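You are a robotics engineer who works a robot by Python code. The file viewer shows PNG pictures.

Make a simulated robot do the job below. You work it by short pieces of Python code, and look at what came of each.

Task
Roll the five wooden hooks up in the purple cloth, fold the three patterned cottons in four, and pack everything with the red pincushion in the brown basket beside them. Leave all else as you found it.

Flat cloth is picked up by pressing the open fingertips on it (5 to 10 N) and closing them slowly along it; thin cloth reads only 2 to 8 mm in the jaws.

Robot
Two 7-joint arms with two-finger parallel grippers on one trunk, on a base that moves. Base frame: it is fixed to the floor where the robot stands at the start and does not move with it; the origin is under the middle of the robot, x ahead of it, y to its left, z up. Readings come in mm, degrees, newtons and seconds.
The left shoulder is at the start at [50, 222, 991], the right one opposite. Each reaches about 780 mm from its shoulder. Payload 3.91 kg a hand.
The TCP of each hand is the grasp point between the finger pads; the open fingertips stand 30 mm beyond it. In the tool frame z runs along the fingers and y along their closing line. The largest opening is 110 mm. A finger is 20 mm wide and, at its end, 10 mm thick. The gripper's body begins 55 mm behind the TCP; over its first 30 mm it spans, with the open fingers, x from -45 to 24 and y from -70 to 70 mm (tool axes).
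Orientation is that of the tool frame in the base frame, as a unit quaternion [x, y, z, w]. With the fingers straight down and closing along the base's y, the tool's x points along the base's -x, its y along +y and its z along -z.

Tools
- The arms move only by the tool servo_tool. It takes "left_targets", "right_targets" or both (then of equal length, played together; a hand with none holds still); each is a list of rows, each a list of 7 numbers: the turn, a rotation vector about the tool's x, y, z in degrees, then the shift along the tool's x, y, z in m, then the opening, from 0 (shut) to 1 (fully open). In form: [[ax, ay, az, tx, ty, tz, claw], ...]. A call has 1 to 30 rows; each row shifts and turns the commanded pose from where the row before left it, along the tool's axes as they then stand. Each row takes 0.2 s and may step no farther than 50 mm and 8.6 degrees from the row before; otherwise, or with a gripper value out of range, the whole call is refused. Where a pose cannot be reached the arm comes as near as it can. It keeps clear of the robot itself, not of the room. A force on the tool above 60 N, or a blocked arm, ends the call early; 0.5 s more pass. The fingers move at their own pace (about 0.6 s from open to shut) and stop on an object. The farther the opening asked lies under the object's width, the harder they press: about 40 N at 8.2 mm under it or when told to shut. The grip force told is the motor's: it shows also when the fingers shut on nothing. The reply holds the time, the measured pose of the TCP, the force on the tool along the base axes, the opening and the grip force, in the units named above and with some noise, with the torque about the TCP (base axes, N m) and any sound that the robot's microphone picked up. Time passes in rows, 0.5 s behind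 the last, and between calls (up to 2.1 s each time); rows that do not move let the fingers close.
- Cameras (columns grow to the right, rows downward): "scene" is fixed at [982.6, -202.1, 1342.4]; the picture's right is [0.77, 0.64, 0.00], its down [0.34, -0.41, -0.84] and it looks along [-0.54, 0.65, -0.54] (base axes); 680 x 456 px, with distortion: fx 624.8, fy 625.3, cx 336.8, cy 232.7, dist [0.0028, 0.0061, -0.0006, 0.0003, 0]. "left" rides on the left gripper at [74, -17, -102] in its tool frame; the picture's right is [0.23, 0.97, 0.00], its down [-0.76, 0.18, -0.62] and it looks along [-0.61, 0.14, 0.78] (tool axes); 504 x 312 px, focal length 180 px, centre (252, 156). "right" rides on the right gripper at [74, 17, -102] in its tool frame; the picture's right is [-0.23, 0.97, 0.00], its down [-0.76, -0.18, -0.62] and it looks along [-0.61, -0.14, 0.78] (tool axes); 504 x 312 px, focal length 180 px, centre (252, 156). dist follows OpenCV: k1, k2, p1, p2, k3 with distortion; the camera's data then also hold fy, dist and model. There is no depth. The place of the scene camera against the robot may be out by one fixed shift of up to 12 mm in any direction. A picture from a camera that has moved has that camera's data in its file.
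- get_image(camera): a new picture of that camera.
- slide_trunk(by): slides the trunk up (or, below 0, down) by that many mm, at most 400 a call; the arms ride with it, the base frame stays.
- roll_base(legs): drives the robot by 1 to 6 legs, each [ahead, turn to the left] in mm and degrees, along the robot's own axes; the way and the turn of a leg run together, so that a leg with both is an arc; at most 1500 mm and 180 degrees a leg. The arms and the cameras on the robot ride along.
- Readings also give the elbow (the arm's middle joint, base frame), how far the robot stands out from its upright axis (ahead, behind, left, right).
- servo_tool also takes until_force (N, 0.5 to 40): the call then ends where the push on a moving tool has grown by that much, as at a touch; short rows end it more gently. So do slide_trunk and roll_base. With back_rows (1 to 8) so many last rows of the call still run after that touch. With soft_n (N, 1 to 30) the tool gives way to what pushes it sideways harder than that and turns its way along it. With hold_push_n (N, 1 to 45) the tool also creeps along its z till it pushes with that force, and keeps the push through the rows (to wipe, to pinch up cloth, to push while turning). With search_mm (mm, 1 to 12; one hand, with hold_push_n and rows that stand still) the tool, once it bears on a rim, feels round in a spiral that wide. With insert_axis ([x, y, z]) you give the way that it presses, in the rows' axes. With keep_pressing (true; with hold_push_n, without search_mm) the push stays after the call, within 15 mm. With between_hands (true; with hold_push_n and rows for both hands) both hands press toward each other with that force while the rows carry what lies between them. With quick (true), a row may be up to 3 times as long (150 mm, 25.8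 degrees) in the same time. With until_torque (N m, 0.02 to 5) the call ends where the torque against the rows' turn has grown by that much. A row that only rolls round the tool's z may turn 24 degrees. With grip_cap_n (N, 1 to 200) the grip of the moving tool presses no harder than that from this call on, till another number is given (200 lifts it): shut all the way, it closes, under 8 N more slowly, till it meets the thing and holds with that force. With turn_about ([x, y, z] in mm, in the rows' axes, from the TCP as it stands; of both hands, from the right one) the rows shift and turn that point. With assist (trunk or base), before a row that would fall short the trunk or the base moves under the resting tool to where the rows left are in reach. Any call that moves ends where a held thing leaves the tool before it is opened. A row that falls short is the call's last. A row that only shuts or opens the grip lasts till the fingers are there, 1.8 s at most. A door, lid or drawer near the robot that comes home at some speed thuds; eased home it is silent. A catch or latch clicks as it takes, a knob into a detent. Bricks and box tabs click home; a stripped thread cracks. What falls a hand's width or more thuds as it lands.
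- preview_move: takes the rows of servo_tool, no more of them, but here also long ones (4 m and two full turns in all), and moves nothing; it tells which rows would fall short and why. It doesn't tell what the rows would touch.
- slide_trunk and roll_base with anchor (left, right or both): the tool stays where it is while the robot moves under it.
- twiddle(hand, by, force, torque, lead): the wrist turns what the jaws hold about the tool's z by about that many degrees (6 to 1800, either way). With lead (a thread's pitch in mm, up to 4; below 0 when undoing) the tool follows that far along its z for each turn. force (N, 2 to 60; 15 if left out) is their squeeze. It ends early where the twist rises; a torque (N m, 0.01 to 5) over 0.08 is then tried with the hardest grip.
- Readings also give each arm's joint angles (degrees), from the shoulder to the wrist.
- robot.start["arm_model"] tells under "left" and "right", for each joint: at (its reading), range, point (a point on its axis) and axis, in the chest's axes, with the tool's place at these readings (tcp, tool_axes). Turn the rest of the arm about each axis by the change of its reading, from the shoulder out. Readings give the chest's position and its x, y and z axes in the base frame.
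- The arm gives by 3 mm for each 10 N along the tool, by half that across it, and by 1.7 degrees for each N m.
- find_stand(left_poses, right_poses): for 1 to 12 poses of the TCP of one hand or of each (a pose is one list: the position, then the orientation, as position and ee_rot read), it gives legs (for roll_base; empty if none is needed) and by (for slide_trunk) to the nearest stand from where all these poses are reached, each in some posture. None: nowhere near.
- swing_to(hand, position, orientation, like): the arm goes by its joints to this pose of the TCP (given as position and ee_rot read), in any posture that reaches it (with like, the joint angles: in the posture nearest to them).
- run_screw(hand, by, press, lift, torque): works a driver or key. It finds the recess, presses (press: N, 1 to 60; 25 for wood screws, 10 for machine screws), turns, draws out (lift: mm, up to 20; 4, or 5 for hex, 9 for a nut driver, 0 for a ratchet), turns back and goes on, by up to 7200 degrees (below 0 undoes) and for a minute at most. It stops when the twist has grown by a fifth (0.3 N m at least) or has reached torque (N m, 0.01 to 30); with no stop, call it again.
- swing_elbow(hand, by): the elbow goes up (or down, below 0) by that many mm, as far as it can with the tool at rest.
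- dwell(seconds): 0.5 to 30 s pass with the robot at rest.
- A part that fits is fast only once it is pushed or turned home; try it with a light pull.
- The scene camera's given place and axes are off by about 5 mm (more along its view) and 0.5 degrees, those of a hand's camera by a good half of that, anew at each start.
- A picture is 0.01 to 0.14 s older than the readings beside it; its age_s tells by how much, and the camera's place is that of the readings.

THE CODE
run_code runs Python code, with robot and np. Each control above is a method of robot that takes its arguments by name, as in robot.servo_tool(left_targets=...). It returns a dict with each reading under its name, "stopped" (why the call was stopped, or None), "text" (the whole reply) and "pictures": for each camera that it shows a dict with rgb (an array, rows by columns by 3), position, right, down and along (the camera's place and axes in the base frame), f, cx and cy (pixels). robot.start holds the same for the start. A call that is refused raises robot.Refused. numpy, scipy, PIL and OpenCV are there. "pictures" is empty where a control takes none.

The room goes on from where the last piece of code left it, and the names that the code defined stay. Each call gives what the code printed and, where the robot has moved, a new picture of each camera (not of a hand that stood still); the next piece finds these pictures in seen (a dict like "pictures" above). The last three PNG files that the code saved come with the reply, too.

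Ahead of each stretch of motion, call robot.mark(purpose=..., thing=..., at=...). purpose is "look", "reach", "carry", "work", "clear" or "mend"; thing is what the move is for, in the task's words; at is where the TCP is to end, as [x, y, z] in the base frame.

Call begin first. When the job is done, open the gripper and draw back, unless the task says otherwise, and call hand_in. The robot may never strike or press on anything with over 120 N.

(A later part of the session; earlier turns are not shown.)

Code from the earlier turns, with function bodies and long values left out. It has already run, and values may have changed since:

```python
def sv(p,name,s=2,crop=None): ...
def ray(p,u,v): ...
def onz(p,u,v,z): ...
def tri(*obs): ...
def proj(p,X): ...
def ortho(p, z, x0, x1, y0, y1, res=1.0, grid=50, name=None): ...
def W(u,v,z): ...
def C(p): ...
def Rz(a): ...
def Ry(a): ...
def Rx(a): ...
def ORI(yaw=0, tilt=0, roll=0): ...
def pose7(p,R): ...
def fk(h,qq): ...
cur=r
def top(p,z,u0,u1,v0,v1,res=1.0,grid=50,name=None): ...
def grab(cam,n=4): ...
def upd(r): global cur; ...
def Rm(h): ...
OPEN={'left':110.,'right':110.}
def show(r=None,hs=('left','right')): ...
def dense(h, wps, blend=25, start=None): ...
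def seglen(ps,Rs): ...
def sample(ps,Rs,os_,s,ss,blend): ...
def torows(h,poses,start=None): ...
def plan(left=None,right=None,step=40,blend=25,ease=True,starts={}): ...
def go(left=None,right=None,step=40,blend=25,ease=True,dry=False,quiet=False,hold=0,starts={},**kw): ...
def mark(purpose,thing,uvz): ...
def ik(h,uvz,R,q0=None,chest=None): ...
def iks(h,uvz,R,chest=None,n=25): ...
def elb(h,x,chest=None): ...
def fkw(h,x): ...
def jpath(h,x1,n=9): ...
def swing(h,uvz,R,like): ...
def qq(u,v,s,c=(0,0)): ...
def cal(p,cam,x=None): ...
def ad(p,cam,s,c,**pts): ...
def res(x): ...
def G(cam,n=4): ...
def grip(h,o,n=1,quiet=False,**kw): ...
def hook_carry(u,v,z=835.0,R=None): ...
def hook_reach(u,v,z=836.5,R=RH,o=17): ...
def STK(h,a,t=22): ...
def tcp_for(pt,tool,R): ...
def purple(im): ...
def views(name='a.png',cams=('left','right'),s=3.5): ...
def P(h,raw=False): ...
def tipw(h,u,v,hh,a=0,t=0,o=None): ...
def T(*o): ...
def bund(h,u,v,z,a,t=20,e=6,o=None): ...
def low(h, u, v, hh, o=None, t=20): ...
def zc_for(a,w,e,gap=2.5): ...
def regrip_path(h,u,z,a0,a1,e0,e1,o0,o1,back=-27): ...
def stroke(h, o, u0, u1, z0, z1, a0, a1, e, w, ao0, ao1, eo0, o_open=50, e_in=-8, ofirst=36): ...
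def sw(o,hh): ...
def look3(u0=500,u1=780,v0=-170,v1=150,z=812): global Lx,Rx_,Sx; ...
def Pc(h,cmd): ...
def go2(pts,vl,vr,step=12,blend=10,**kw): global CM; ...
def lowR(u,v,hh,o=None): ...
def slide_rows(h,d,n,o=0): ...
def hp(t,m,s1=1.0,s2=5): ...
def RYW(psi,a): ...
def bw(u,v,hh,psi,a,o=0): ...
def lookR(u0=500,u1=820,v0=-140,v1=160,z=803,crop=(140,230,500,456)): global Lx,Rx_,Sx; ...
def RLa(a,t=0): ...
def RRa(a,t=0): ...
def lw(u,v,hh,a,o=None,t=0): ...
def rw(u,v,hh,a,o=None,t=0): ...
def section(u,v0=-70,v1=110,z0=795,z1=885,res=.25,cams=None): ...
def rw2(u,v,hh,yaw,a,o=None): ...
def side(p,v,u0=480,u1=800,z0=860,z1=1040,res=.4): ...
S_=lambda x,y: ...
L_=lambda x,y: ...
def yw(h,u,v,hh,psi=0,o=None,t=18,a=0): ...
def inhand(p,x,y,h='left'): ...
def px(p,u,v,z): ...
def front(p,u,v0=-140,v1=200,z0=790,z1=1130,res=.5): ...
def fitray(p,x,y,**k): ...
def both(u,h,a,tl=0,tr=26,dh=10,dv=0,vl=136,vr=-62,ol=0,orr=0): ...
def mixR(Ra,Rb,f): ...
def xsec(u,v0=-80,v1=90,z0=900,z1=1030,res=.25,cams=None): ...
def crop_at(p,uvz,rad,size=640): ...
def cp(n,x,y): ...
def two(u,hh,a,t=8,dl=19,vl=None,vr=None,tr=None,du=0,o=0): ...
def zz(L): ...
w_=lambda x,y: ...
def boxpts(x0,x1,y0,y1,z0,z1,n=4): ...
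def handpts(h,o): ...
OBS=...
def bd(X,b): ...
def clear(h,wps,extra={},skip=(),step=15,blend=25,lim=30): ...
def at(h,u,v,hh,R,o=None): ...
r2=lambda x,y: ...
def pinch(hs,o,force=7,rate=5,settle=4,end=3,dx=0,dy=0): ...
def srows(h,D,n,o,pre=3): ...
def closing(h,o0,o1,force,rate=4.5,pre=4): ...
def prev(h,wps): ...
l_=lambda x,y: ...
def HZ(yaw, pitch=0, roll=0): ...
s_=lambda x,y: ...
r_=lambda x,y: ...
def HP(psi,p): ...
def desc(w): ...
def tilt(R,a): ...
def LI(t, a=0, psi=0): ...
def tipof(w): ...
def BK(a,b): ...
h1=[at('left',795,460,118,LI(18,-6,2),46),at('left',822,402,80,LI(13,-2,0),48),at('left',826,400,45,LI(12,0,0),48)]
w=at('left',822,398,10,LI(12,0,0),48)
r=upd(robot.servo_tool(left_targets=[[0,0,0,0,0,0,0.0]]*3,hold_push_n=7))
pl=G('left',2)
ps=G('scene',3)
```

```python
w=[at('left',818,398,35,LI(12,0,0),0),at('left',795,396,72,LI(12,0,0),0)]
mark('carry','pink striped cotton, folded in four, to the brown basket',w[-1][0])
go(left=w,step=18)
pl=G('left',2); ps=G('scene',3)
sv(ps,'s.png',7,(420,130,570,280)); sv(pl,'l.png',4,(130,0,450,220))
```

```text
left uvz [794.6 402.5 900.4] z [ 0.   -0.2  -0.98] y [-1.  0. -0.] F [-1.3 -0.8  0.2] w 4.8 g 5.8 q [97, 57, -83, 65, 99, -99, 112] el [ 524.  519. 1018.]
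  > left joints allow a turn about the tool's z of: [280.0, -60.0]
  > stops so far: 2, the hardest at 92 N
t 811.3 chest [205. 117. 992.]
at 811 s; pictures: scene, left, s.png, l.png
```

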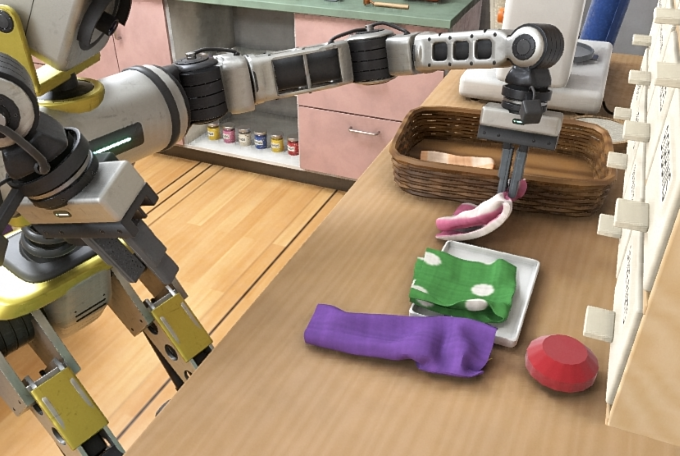

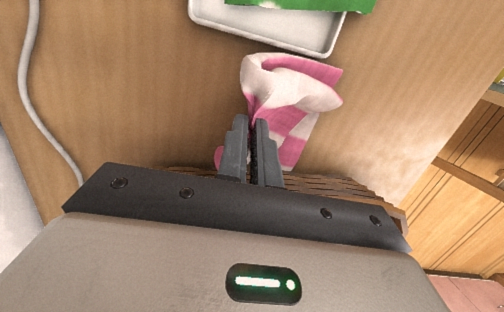

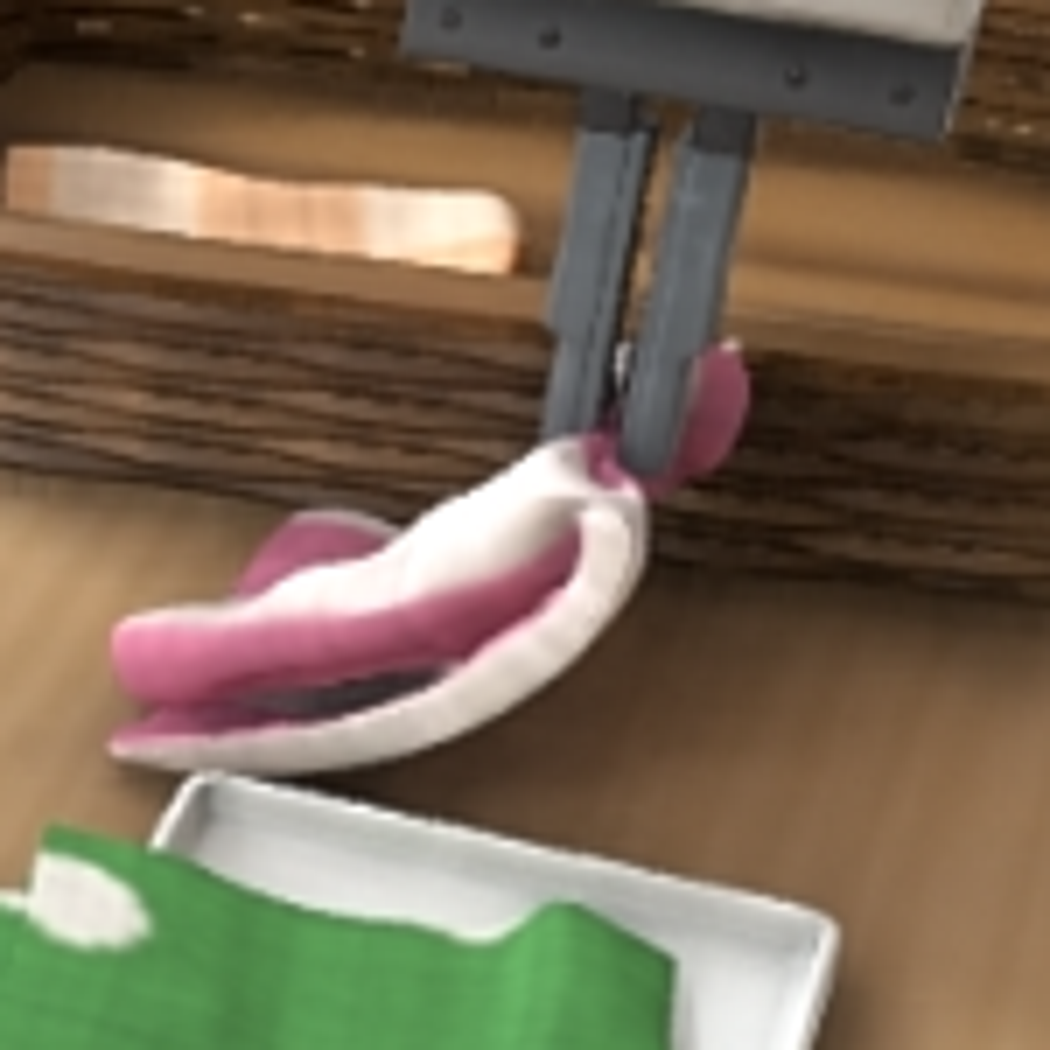

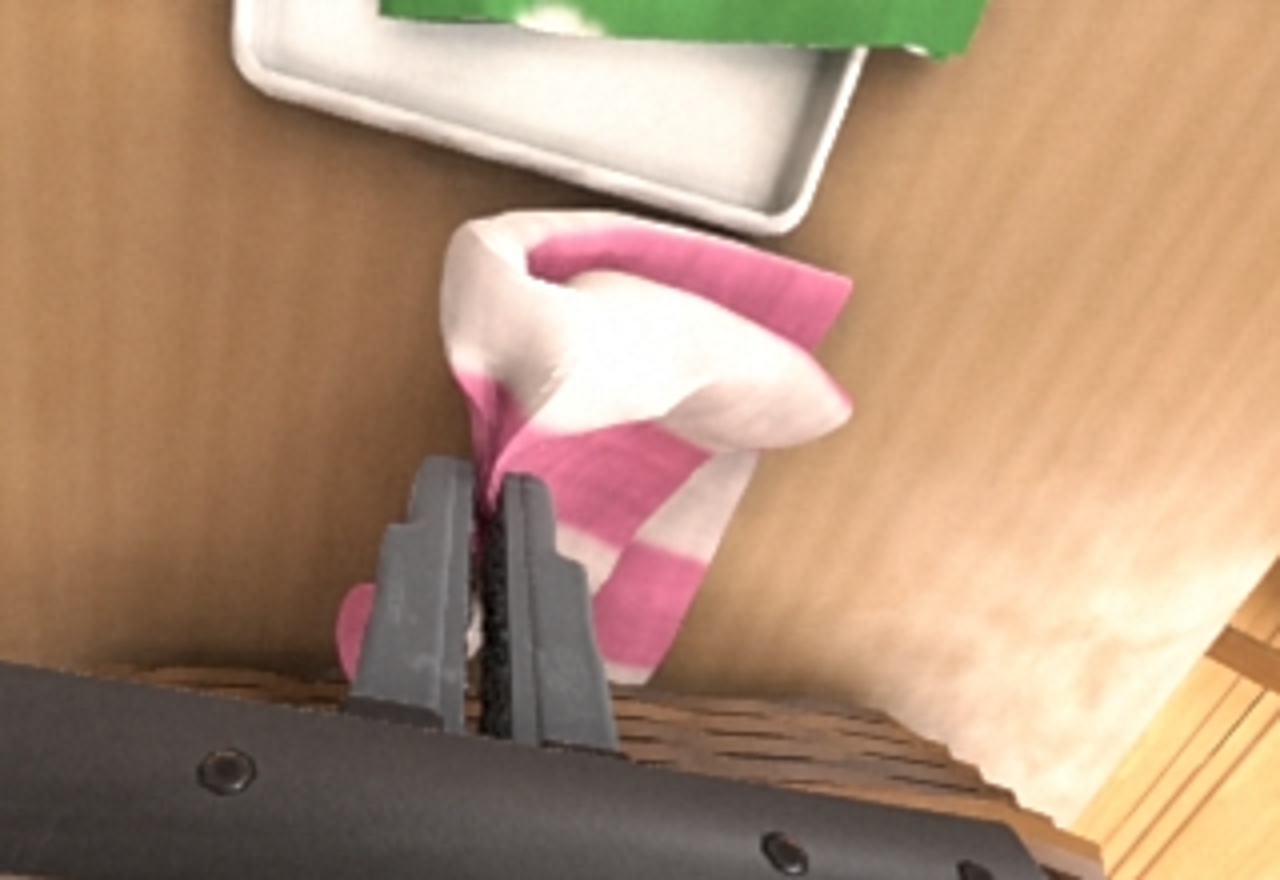

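```python
c1=[at('left',745,392,140,LI(12,-4,0),0),at('left',600,392,160,LI(14,-12,0),0),at('left',535,440,160,LI(17,-16,0),0),at('left',524,540,160,LI(20,-16,3),0)]
c2=[at('left',*BK(-170,-38),130,LI(18,-13,5),0),at('left',*BK(-118,-38),104,LI(16,-10,6),0),at('left',*BK(-62,-38),86,LI(14,-7,6),0),at('left',*BK(-34,-38),56,LI(13,-5,6),0),at('left',*BK(-17,-38),28,LI(12,-3,6),0)]
prev('left',c1+c2)
r=go(left=c1,step=34,dry=True)
if 'short' not in r['text']:
    mark('carry','pink striped cotton, folded in four, to the brown basket',c1[-1][0])
    go(left=c1,step=34)
    pl=G('left',2); ps=G('scene',2)
    sv(ps,'s.png',6,(300,20,500,200)); sv(pl,'l.png',3)
```

```text
left every row is in reach
14 rows: every row is in reach
left uvz [515.3 549.3 988.9] z [ 0.27 -0.33 -0.9 ] y [-0.96 -0.05 -0.27] F [ 0.5 -3.  -0.7] w 4.8 g 5.7 q [96, 119, -58, 110, 119, -106, 104] el [231. 613. 989.]
  > left joints allow a turn about the tool's z of: [280.0, -100.0]
  > stops so far: 2, the hardest at 92 N
t 814.6 chest [205. 117. 993.]
at 815 s; pictures: scene, left, s.png, l.png
```

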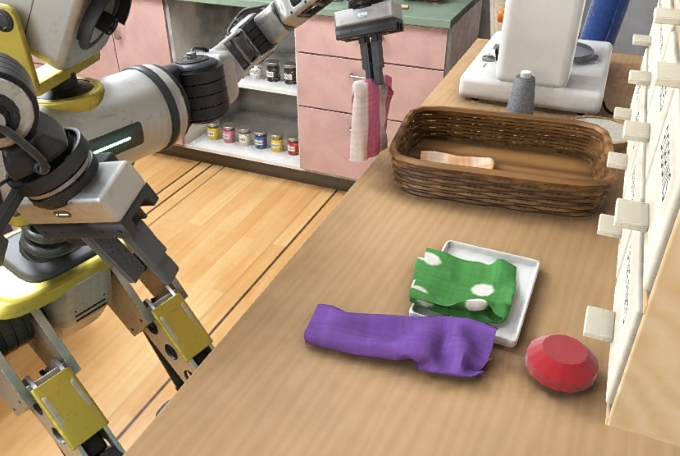

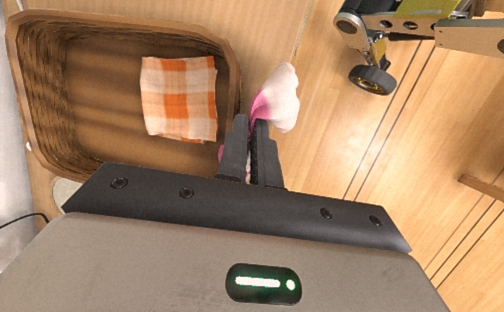

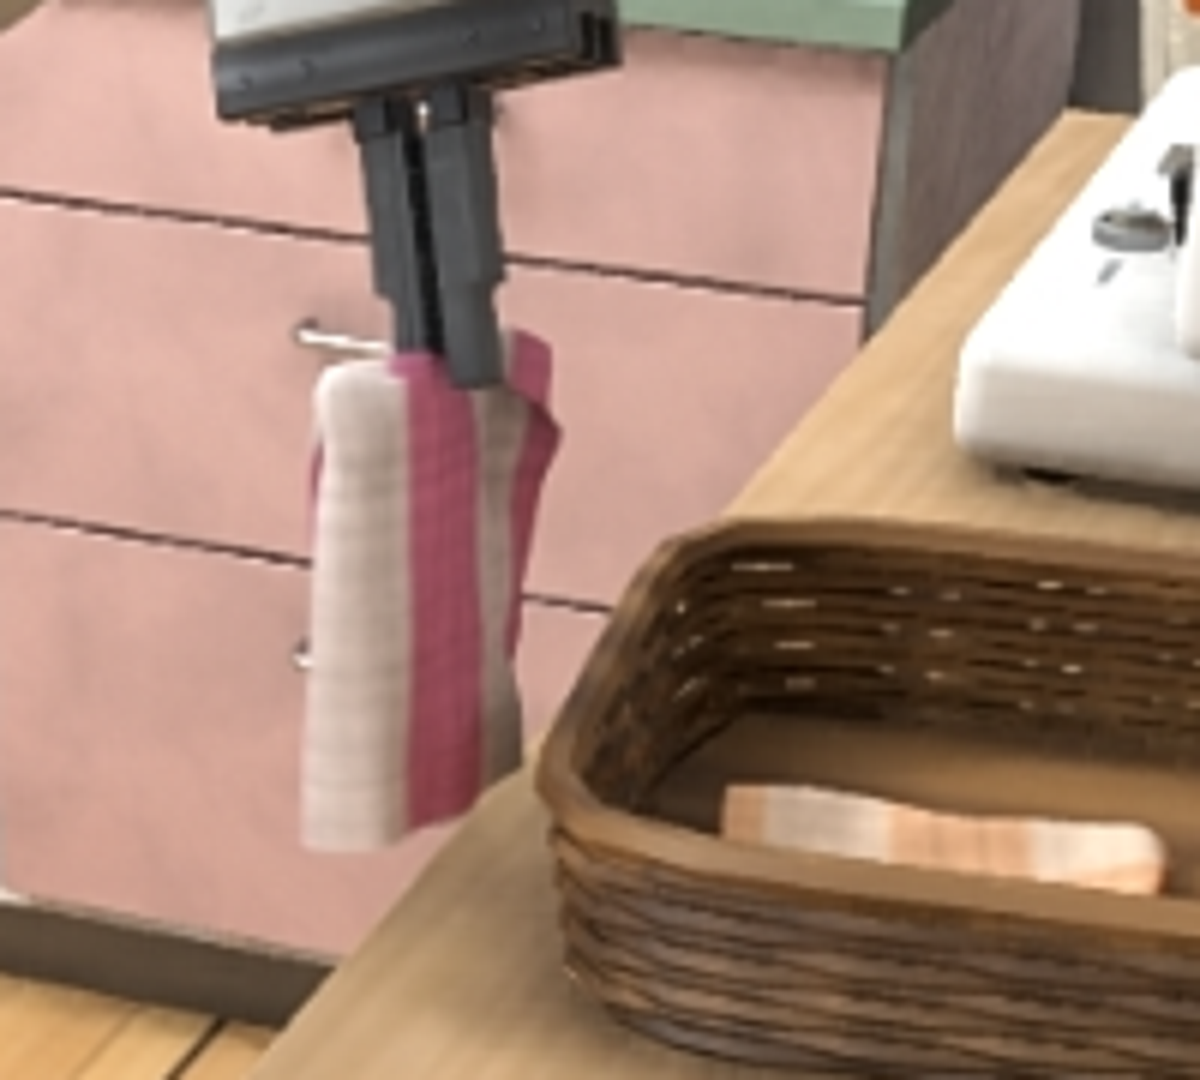

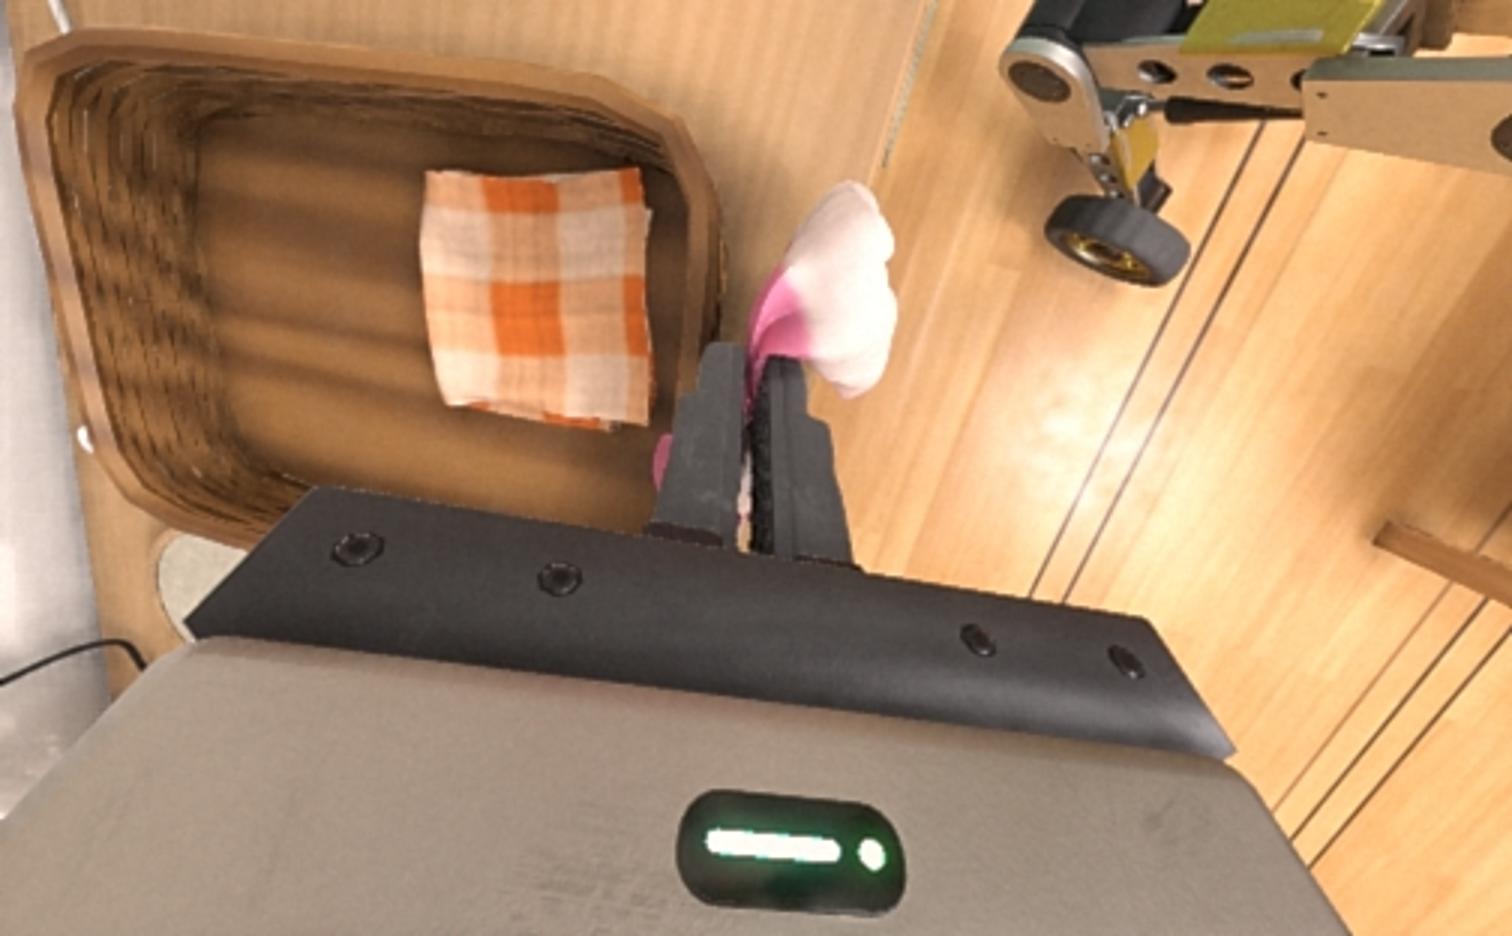

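```python
c2=[at('left',*BK(-140,-36),172,LI(17,-16,5),0),at('left',*BK(-30,-36),165,LI(14,-16,6),0),at('left',*BK(18,-36),140,LI(12,-16,6),0),at('left',*BK(56,-36),104,LI(12,-16,6),0),at('left',*BK(92,-36),66,LI(12,-17,6),0),at('left',*BK(116,-36),36,LI(12,-18,6),0),at('left',*BK(130,-36),16,LI(12,-19,6),0)]
clear('left',c2,lim=45,skip=('basket',))
r=go(left=c2,step=17,dry=True)
if 'short' not in r['text']:
    mark('carry','pink striped cotton, folded in four, into the brown basket',c2[-1][0])
    go(left=c2,step=17)
    pl=G('left',2); ps=G('scene',2)
    sv(ps,'s.png',5,(390,50,630,230)); sv(pl,'l.png',3)
```

```text
{('fing', 'table'): (9, 28, 29)}
26 rows: every row is in reach
left uvz [865.1 588.  845.6] z [ 0.34 -0.17 -0.93] y [-0.94 -0.1  -0.32] F [-0.  -1.8 -0.3] w 4.8 g 6.2 q [84, 51, -48, 22, 70, -85, 73] el [542. 500. 986.]
  > left joints allow a turn about the tool's z of: [240.0, -100.0]
  > stops so far: 2, the hardest at 92 N
t 821.3 chest [205. 117. 993.]
at 821 s; pictures: scene, left, s.png, l.png
```

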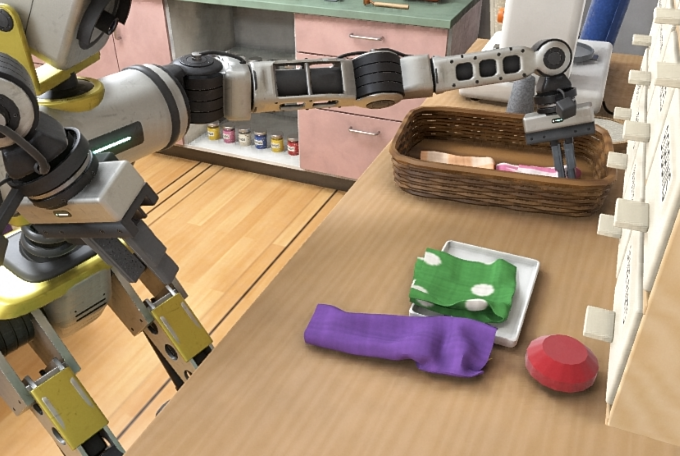

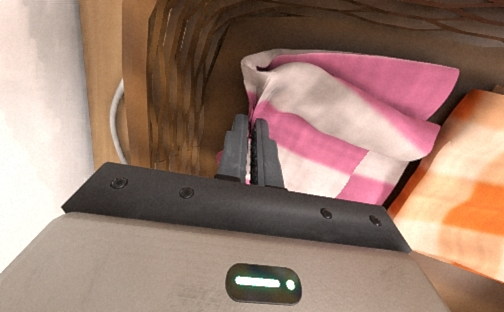

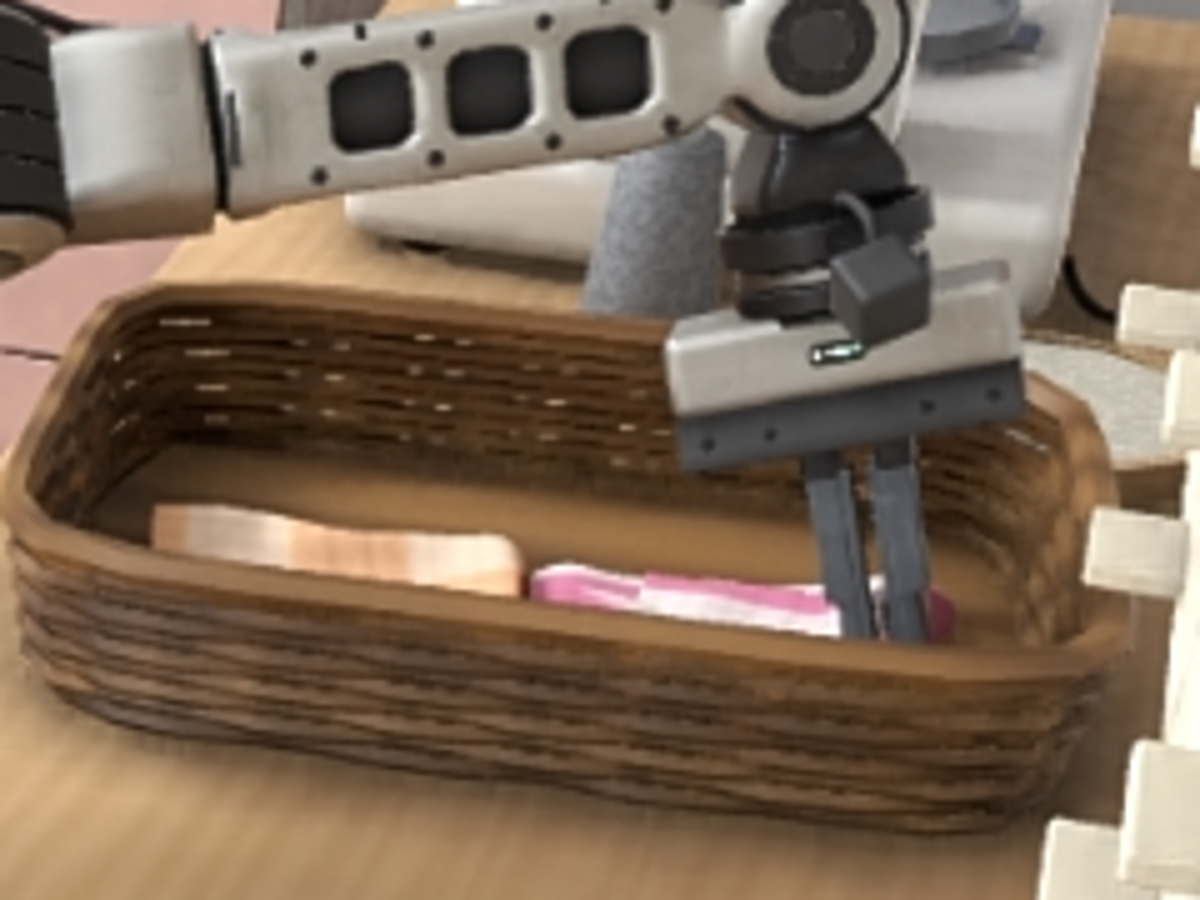

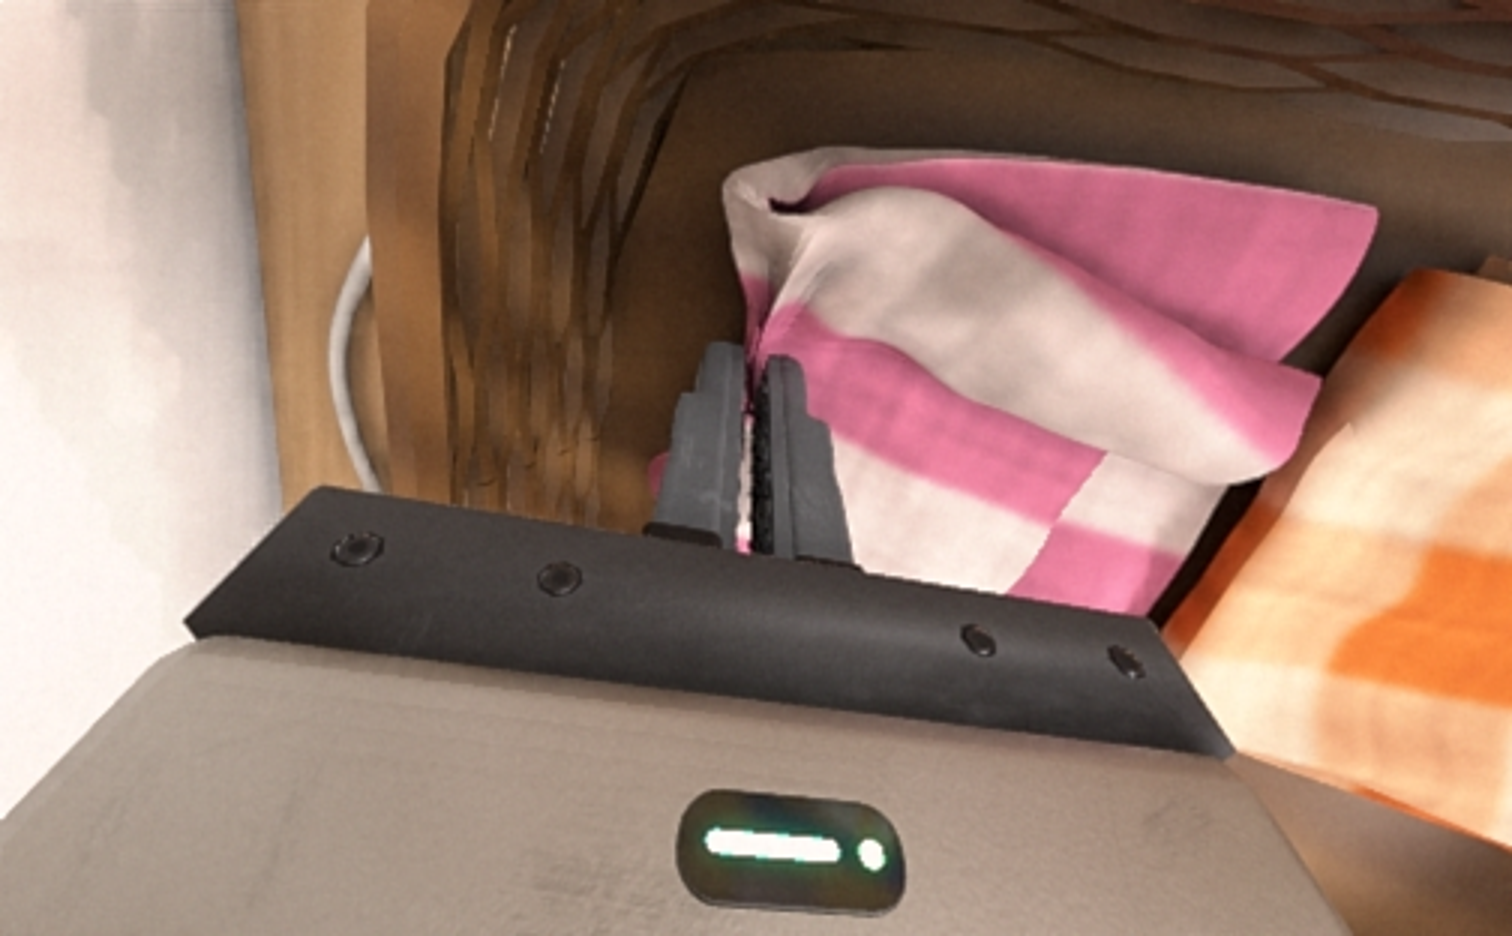

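```python
rl=[at('left',*BK(128,-36),15,LI(12,-19,6),18),at('left',*BK(125,-36),16,LI(12,-19,6),32),at('left',*BK(121,-36),28,LI(12,-19,6),36),at('left',*BK(108,-36),62,LI(12,-19,6),36)]
mark('clear','pink striped cotton in the basket',rl[-1][0])
go(left=rl[:2],step=2,blend=0,ease=False)
go(left=rl[2:],step=18,blend=5)
pl=G('left',2); ps=G('scene',2)
sv(pl,'l.png',3); top(pl,810,720,930,480,680,.25,20,'t.png')
```

```text
left uvz [860.8 586.9 847.1] z [ 0.34 -0.17 -0.92] y [-0.94 -0.09 -0.33] F [ 1.5 -2.3  5. ] w 31.1 g 0.0 q [81, 54, -47, 28, 72, -85, 75] el [532. 512. 978.]
  > left joints allow a turn about the tool's z of: [250.0, -90.0]
  > stops so far: 2, the hardest at 92 N
t 822.5 chest [205. 117. 994.]
left uvz [842.3 585.2 889.3] z [ 0.34 -0.17 -0.92] y [-0.94 -0.1  -0.32] F [-0.4 -0.5  0.3] w 36.1 g 0.0 q [82, 59, -46, 39, 72, -92, 82] el [515. 530. 983.]
  > left joints allow a turn about the tool's z of: [250.0, -90.0]
  > stops so far: 2, the hardest at 92 N
t 823.8 chest [205. 117. 993.]
at 824 s; pictures: scene, left, l.png, t.png
```

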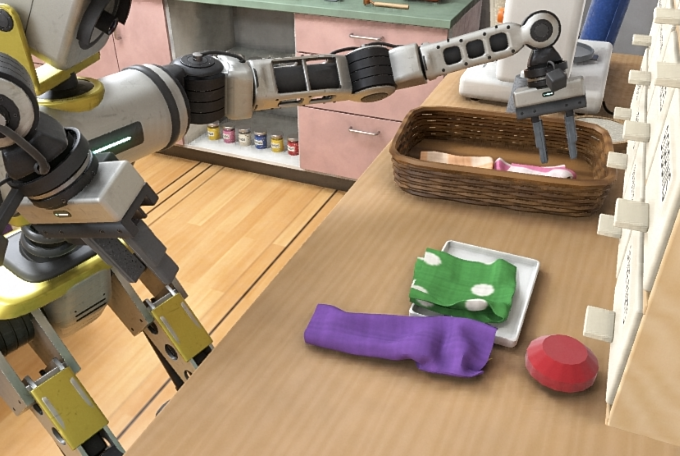

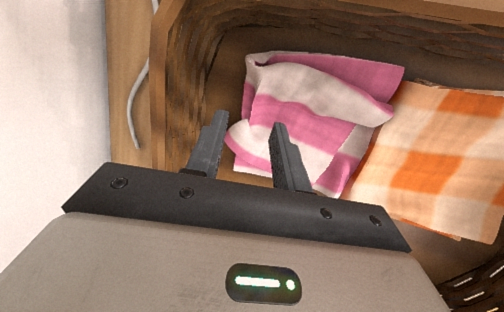

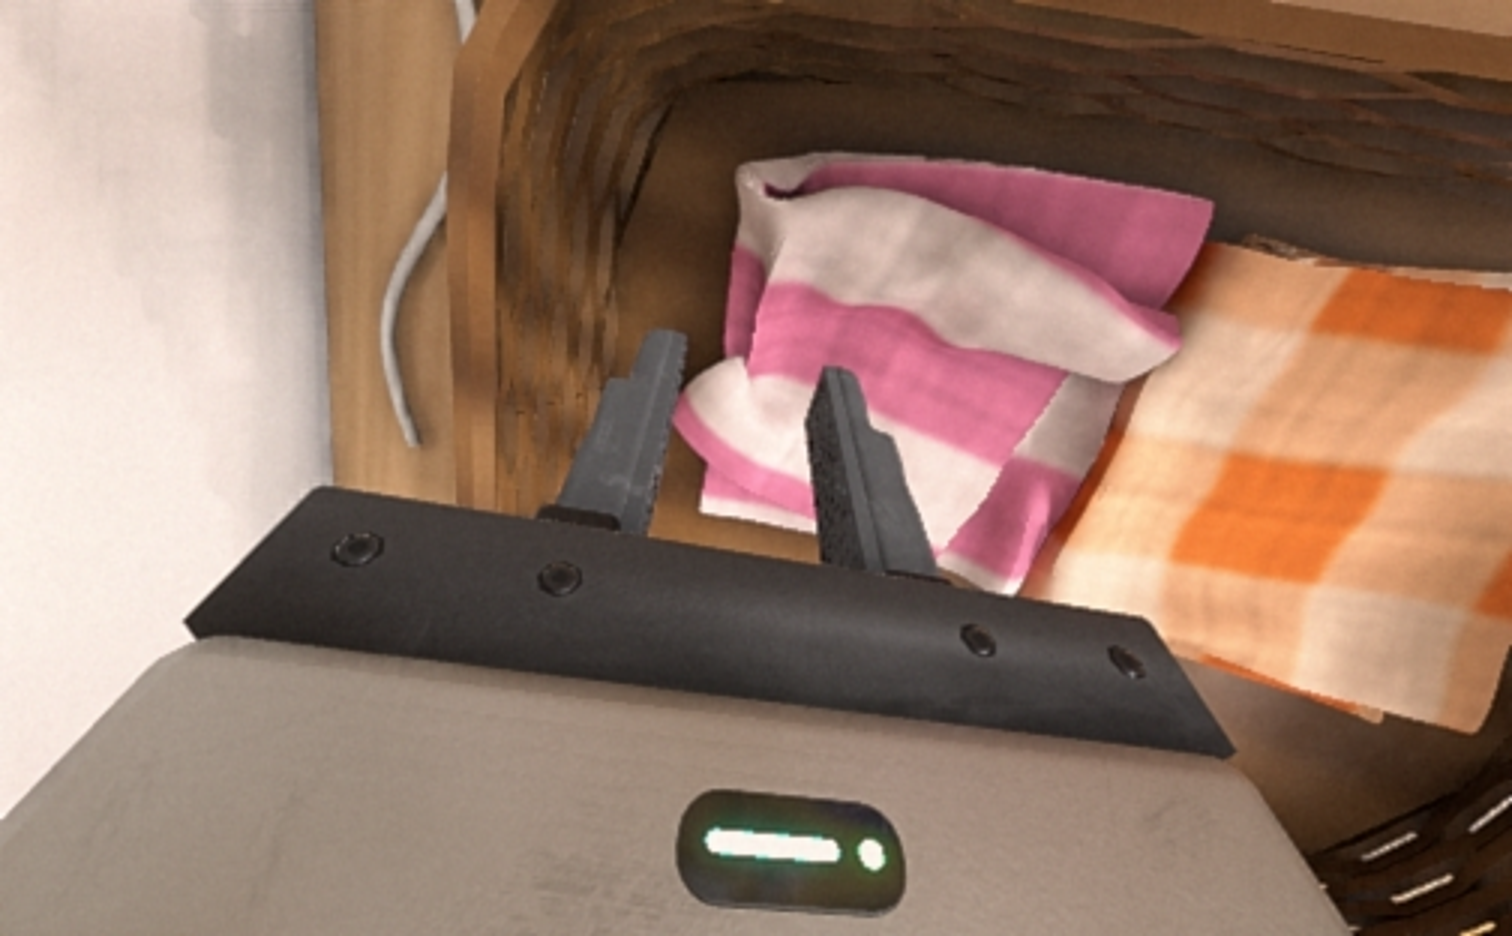

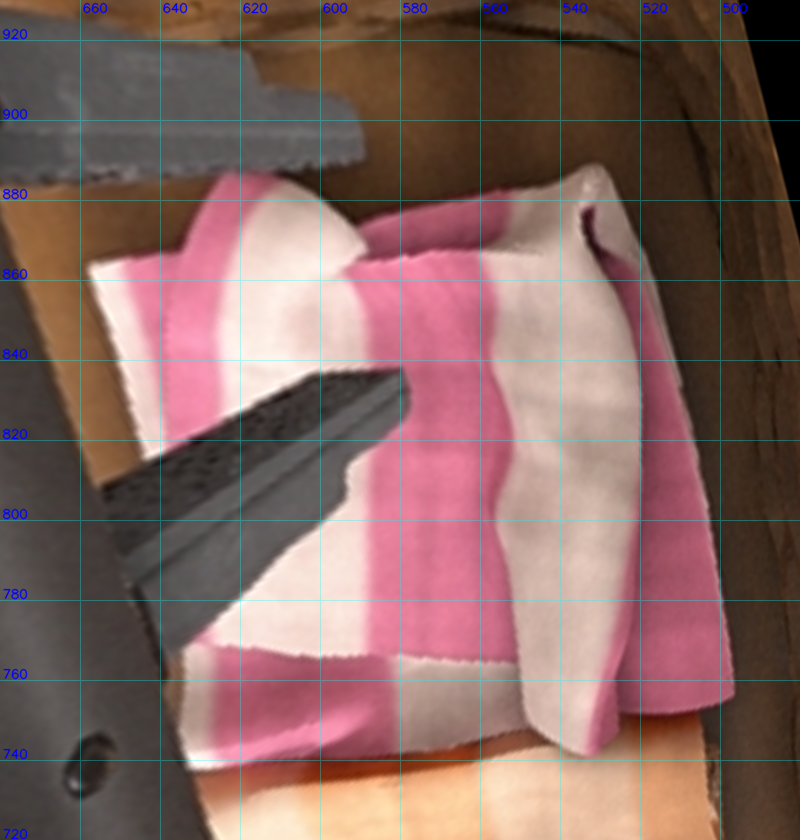

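```python
pl=G('left',6); ps=G('scene',6)
sv(pl,'l.png',6,(205,35,425,215)); sv(ps,'s.png',10,(480,140,600,195))
print(cur['left_ft_torque'])
```

```text
[0.0, -0.16, -0.08]
at 824 s; pictures: l.png, s.png
```

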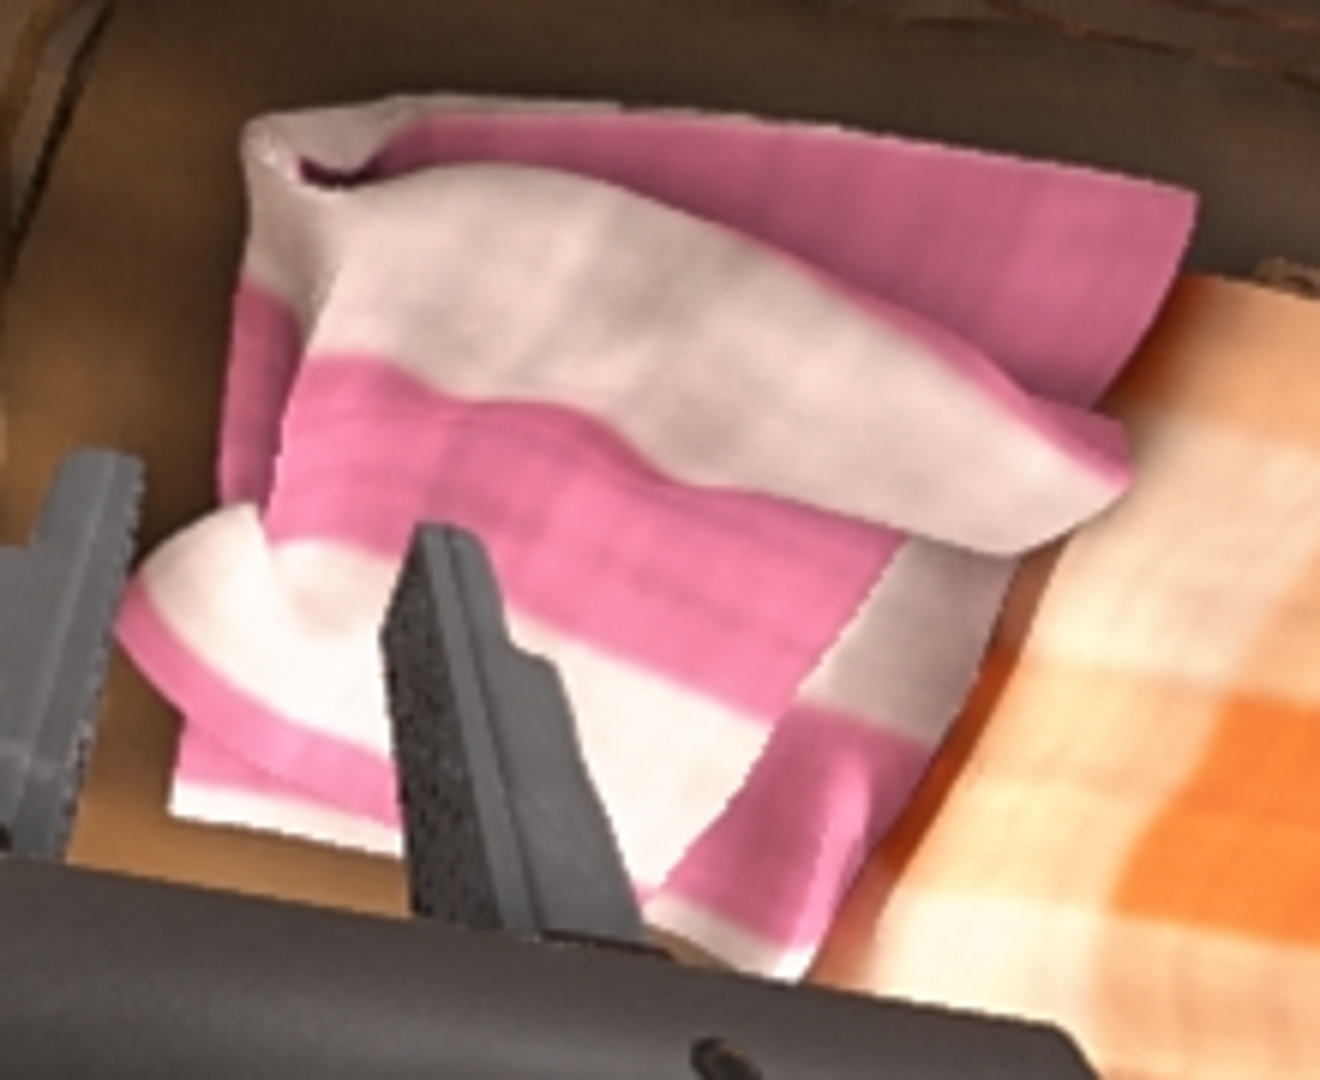

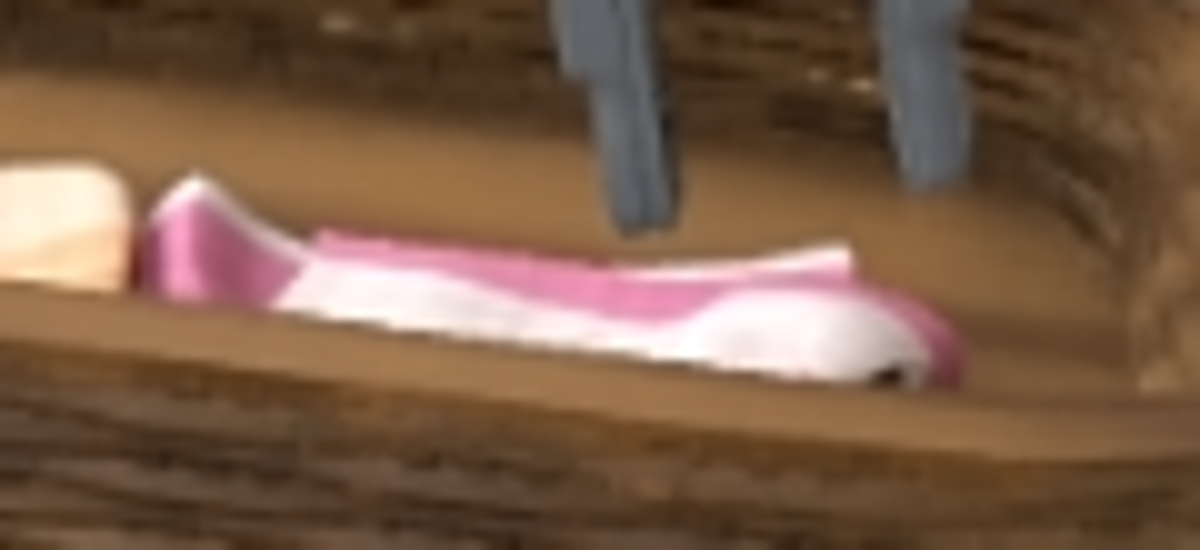

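```python
Rs=LI(6,-8,6)
m1=[at('left',800,578,48,LI(8,-12,6),12),at('left',776,574,30,Rs,0),at('left',774,571,16,Rs,0)]
m2=[at('left',774,524,15,Rs,0),at('left',778,520,45,Rs,0),at('left',790,540,75,LI(10,-10,6),0)]
clear('left',m1+m2,lim=45,skip=('basket',),extra={'rim':(600,900,455,482,800,870)})
mark('mend','pink striped cotton: smooth its curled edge',m2[0][0])
go(left=m1,step=20,blend=8,quiet=True)
go(left=m2[:1],step=9)
pl=G('left',2); sv(pl,'l0.png',2.5)
go(left=m2[1:],step=20,blend=8,quiet=True)
pl=G('left',3)
sv(pl,'l.png',3); top(pl,812,700,930,470,680,.25,20,'t.png')
```

```text
{('body', 'rim'): (39, 9, 15), ('fing', 'table'): (13, 7, 15), ('fing', 'rim'): (31, 10, 15)}
left uvz [770.5 527.8 846.3] z [ 0.14 -0.09 -0.99] y [-0.98 -0.11 -0.13] F [-1.  -1.   0.2] w 0.0 g 29.7 q [68, 71, -50, 72, 81, -96, 106] el [465. 571. 961.]
  > left joints allow a turn about the tool's z of: [270.0, -60.0]
  > stops so far: 2, the hardest at 92 N
t 827.3 chest [205. 117. 992.]
at 829 s; pictures: scene, left, l0.png, l.png, t.png
```

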